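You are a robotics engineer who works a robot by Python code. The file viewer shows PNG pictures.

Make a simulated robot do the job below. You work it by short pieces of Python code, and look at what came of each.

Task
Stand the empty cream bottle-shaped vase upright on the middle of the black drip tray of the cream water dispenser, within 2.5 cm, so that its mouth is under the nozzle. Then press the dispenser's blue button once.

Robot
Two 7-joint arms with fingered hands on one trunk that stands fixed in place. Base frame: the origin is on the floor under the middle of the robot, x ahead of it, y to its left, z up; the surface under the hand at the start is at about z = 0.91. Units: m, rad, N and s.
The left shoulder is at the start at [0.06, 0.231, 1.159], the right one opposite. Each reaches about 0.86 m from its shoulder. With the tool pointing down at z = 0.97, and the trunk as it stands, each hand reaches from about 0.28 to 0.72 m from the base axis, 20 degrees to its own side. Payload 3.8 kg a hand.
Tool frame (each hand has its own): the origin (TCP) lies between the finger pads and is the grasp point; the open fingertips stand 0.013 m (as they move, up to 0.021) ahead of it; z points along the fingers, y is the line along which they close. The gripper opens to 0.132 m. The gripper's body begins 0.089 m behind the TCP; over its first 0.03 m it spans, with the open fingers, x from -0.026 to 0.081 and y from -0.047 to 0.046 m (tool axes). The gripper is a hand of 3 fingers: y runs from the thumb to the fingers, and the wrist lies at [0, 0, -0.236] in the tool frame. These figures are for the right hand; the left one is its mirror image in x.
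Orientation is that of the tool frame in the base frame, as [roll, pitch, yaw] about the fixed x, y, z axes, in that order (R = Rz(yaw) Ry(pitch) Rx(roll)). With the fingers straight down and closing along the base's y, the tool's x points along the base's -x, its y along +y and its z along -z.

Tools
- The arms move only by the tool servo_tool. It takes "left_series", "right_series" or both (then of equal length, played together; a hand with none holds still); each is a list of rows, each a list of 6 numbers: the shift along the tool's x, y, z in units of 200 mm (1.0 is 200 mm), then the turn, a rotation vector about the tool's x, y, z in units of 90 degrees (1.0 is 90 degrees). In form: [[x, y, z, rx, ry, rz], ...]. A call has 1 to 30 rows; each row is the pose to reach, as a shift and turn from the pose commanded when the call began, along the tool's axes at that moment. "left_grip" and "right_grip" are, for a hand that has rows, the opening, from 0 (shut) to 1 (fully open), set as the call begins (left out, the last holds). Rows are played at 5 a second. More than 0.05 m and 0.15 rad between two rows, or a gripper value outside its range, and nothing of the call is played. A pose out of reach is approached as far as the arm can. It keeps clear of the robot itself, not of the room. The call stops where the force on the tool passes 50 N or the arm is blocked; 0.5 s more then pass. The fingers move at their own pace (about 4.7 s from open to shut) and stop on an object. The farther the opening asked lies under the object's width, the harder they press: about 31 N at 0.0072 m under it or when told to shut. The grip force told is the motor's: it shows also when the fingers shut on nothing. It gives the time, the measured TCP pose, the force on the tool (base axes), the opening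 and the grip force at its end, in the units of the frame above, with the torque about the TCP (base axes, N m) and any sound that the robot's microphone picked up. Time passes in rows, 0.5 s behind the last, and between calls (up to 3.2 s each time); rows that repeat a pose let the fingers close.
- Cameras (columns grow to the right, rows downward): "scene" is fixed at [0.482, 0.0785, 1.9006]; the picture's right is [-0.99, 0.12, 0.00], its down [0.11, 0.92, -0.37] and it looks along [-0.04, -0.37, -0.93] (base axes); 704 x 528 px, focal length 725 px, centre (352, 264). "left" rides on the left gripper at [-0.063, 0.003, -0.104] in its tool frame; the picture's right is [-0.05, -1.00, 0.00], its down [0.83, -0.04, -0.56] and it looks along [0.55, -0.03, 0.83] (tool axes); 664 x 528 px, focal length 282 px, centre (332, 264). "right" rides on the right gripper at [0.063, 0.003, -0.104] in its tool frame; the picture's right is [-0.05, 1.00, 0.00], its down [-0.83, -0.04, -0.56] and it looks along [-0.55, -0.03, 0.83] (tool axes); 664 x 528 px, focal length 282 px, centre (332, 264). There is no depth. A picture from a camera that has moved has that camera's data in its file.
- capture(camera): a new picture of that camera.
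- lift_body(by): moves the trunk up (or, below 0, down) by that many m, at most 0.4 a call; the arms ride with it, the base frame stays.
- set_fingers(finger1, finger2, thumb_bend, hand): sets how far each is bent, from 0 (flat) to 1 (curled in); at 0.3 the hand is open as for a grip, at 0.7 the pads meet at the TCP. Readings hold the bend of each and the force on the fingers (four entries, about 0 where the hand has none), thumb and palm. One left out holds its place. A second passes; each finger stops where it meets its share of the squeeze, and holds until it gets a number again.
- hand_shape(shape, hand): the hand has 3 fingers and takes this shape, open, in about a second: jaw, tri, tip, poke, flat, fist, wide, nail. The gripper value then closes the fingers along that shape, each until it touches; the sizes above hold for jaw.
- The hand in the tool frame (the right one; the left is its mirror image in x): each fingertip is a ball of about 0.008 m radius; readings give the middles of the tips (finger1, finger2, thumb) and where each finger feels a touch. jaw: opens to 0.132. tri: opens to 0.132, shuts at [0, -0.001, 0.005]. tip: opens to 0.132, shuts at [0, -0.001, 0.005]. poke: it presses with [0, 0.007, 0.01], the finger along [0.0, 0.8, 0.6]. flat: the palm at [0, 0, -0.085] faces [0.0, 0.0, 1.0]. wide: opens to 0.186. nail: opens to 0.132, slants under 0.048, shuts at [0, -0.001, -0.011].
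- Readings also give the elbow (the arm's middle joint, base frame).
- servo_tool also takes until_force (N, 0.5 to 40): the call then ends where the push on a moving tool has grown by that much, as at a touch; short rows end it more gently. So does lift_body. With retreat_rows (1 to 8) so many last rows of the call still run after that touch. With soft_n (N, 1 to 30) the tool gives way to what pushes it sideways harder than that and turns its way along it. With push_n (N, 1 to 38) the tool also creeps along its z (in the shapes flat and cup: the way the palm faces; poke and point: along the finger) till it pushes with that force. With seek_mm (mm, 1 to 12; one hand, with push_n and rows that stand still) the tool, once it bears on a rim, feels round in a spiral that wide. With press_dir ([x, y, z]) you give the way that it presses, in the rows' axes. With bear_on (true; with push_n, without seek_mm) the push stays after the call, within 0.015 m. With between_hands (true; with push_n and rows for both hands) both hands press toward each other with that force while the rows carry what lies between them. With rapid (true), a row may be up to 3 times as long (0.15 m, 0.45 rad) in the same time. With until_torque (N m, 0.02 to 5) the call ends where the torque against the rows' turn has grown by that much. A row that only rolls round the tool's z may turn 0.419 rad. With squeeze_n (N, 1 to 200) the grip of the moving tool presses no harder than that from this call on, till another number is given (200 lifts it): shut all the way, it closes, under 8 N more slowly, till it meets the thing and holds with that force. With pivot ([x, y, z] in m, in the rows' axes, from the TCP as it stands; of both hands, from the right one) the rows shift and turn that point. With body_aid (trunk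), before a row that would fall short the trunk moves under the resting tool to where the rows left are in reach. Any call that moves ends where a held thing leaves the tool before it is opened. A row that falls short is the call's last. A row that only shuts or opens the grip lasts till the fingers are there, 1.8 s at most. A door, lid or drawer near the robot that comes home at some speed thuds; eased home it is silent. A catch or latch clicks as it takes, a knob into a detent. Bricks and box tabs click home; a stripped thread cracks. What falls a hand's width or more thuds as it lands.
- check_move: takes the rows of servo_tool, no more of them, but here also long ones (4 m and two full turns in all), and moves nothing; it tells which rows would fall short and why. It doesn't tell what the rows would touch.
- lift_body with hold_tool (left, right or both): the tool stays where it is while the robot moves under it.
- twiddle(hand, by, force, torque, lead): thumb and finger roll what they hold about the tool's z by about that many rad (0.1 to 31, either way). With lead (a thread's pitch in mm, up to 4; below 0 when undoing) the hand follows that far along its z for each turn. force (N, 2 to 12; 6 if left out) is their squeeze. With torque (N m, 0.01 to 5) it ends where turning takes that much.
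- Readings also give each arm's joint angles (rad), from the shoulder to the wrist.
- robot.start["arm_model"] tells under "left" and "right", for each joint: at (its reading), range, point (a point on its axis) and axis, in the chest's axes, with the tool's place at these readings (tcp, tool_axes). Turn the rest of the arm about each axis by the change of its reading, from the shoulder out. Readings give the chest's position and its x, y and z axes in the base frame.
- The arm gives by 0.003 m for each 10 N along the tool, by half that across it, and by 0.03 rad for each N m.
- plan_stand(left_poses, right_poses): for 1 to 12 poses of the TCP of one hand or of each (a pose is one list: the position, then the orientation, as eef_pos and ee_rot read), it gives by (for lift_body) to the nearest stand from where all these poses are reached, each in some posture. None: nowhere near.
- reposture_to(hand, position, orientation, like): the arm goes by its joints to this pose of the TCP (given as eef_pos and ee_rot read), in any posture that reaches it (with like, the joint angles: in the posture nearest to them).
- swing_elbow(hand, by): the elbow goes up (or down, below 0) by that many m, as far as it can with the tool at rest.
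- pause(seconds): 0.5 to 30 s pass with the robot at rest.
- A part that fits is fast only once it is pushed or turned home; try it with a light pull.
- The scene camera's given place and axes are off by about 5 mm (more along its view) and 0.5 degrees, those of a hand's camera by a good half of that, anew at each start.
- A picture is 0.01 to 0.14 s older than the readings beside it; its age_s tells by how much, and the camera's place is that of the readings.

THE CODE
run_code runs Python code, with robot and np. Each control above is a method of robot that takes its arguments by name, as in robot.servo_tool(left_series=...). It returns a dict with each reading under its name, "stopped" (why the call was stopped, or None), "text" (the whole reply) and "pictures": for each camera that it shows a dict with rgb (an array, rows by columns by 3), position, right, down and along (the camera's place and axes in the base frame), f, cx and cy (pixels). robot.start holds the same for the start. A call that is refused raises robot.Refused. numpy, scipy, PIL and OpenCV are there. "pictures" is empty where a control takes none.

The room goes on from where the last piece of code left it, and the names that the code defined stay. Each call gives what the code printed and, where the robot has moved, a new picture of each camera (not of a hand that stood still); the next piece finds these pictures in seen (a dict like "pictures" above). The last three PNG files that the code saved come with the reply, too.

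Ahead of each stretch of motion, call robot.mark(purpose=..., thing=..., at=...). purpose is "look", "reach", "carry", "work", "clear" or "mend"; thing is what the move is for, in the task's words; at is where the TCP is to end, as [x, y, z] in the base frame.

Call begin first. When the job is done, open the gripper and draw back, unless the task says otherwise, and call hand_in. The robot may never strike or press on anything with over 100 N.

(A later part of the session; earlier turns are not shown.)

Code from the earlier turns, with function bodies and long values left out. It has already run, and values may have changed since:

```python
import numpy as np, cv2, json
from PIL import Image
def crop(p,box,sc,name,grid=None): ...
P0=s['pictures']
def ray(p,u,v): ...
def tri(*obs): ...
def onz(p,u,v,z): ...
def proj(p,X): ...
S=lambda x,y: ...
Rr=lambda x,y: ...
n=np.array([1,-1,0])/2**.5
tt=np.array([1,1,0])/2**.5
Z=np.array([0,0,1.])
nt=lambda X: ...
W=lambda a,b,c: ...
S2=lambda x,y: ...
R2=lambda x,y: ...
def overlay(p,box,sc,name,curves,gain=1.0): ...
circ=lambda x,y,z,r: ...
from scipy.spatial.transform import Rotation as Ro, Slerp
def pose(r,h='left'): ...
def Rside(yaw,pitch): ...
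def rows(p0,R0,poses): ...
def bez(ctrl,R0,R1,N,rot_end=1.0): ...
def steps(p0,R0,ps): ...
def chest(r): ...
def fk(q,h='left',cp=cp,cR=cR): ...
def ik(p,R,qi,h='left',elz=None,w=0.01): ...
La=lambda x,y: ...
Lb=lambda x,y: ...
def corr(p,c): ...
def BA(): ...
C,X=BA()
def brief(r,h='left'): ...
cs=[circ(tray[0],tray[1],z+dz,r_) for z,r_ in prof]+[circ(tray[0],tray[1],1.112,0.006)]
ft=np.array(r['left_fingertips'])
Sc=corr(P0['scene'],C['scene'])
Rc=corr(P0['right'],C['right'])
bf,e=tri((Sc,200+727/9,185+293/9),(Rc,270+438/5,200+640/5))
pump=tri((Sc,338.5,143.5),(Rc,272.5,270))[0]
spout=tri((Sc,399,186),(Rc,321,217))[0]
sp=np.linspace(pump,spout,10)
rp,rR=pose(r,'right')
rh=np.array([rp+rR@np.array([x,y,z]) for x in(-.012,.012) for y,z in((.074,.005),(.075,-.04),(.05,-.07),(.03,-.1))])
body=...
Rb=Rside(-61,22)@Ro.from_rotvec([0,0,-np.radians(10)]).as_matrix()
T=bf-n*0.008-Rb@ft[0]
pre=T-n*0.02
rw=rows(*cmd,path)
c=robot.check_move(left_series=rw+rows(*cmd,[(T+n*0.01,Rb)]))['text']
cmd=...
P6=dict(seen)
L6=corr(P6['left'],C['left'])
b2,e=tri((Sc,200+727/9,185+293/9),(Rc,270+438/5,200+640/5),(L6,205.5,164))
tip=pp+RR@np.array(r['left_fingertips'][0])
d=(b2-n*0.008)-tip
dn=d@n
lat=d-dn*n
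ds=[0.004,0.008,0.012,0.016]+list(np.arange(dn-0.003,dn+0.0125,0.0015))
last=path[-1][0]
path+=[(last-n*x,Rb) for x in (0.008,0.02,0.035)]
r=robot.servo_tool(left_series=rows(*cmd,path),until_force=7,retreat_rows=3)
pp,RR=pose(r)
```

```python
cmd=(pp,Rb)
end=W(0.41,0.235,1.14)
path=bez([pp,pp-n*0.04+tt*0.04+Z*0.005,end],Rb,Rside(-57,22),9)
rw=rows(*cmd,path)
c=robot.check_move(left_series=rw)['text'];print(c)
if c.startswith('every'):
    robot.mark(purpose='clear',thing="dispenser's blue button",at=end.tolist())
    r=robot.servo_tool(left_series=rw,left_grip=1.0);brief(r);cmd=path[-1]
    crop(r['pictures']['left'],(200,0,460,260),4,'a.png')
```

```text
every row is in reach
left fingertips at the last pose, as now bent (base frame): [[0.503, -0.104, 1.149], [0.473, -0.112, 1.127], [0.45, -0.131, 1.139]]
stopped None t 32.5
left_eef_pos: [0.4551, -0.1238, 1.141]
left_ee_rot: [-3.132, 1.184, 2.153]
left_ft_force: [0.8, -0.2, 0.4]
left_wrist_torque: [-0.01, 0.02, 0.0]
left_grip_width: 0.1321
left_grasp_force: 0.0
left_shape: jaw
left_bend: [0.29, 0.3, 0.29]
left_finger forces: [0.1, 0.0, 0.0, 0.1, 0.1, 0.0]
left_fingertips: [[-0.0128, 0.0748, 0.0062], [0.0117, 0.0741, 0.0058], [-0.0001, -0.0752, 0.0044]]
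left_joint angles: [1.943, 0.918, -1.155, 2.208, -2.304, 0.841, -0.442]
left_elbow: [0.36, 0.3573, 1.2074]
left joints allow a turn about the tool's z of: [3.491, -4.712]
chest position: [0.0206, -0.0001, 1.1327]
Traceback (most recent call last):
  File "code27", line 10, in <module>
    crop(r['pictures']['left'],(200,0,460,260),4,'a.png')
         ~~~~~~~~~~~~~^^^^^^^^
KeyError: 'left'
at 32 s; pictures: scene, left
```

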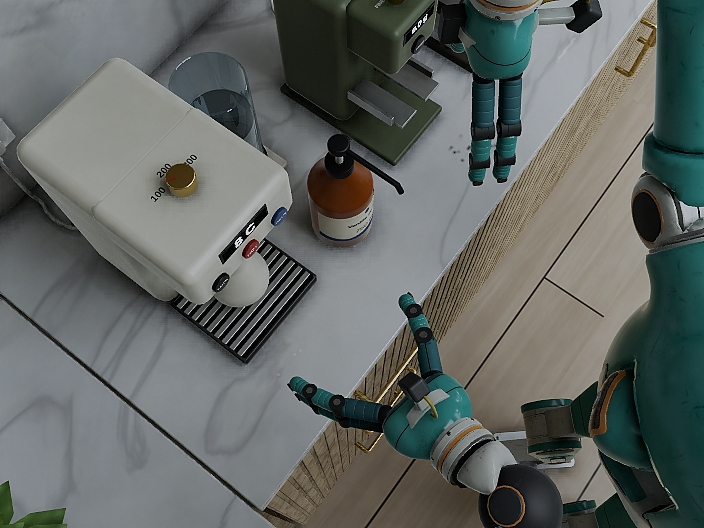

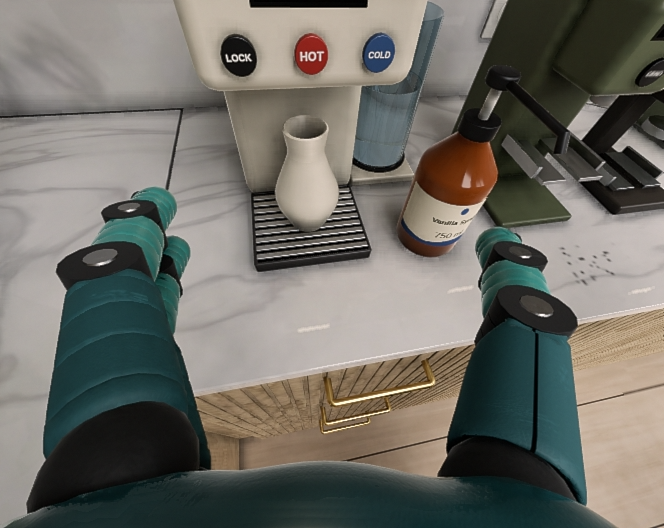

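```python
crop(seen['left'],(220,40,450,280),4,'a.png')
r=robot.pause(seconds=4);print([l for l in r['text'].split('\n') if 'heard' in l])
Lf=robot.capture(camera='left')['pictures']['left']
overlay(corr(Lf,C['left']),(220,40,450,280),4,'b.png',[cs[0],cs[3]])
Sf=robot.capture(camera='scene')['pictures']['scene']
Image.fromarray(np.hstack([P0['scene']['rgb'][:420,:460],Sf['rgb'][:420,:460]])).resize((1380,630),Image.BICUBIC).save('c.png')
```

```text
[]
at 36 s; pictures: scene, a.png, b.png, c.png
```

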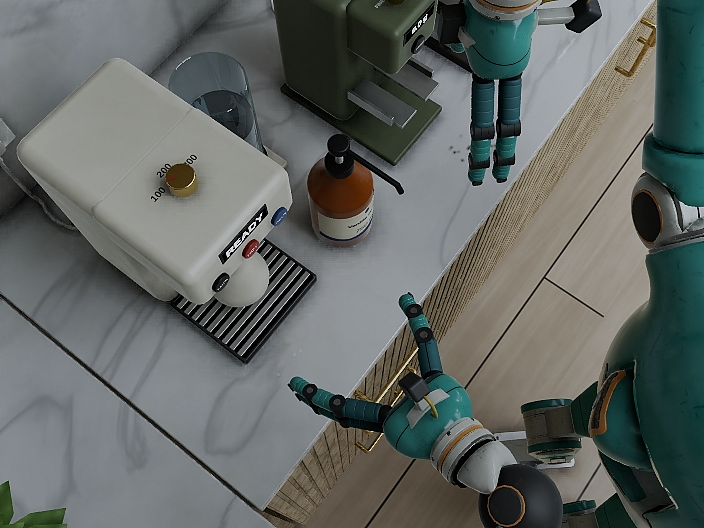

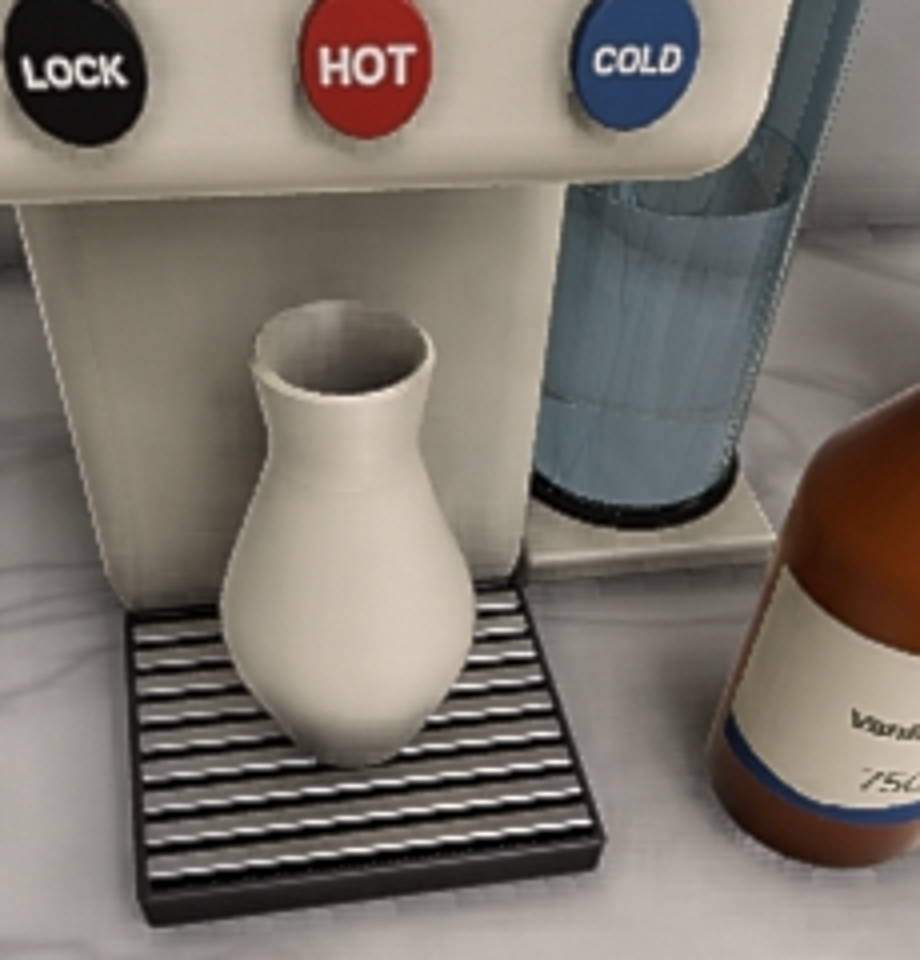

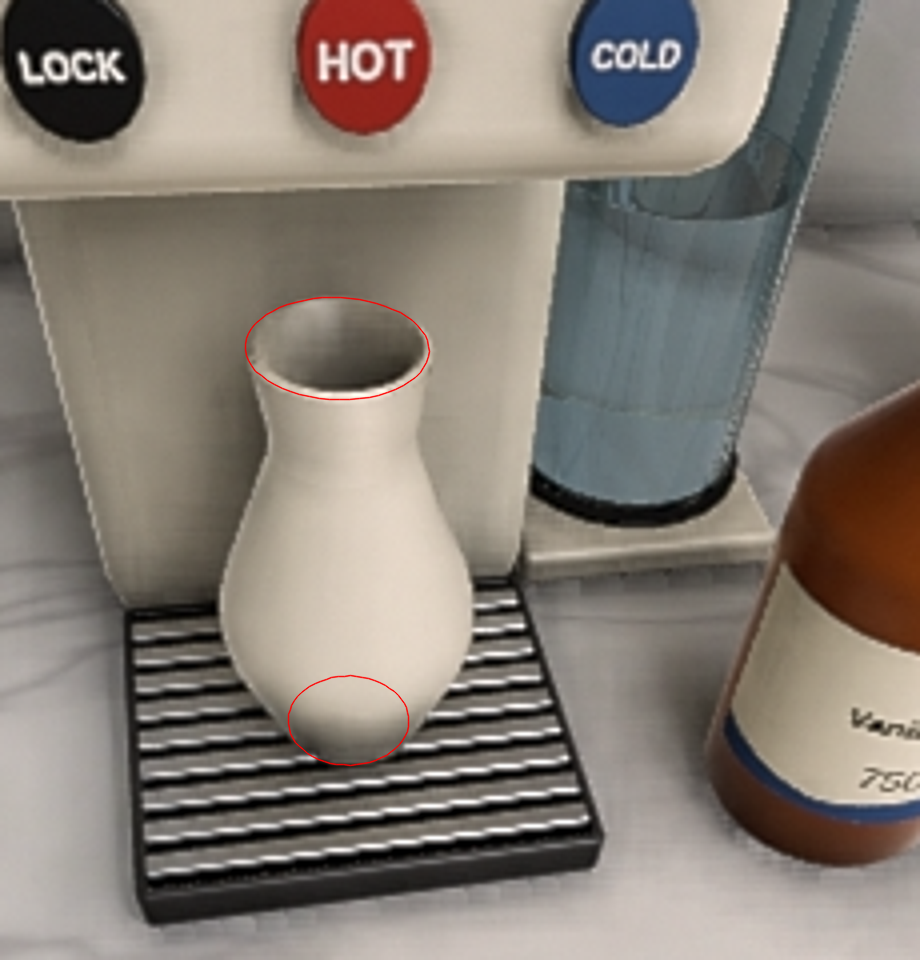

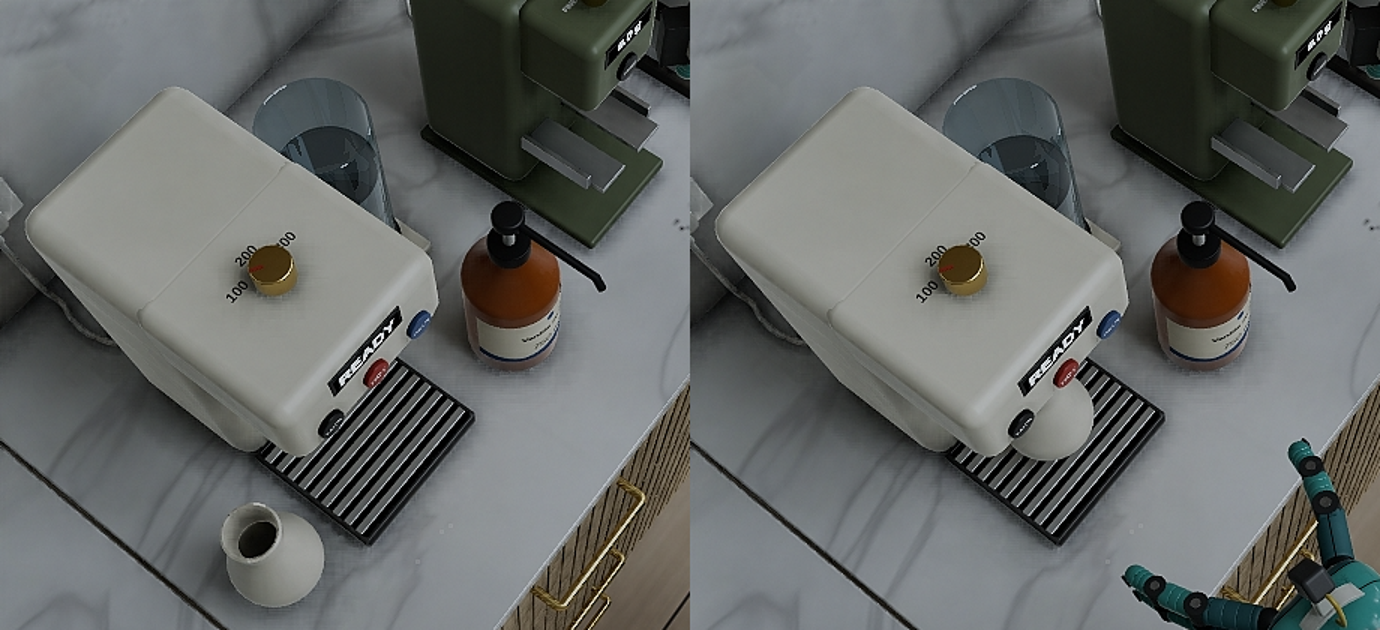

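Request:
hand_in()

```text
Handed in.
```

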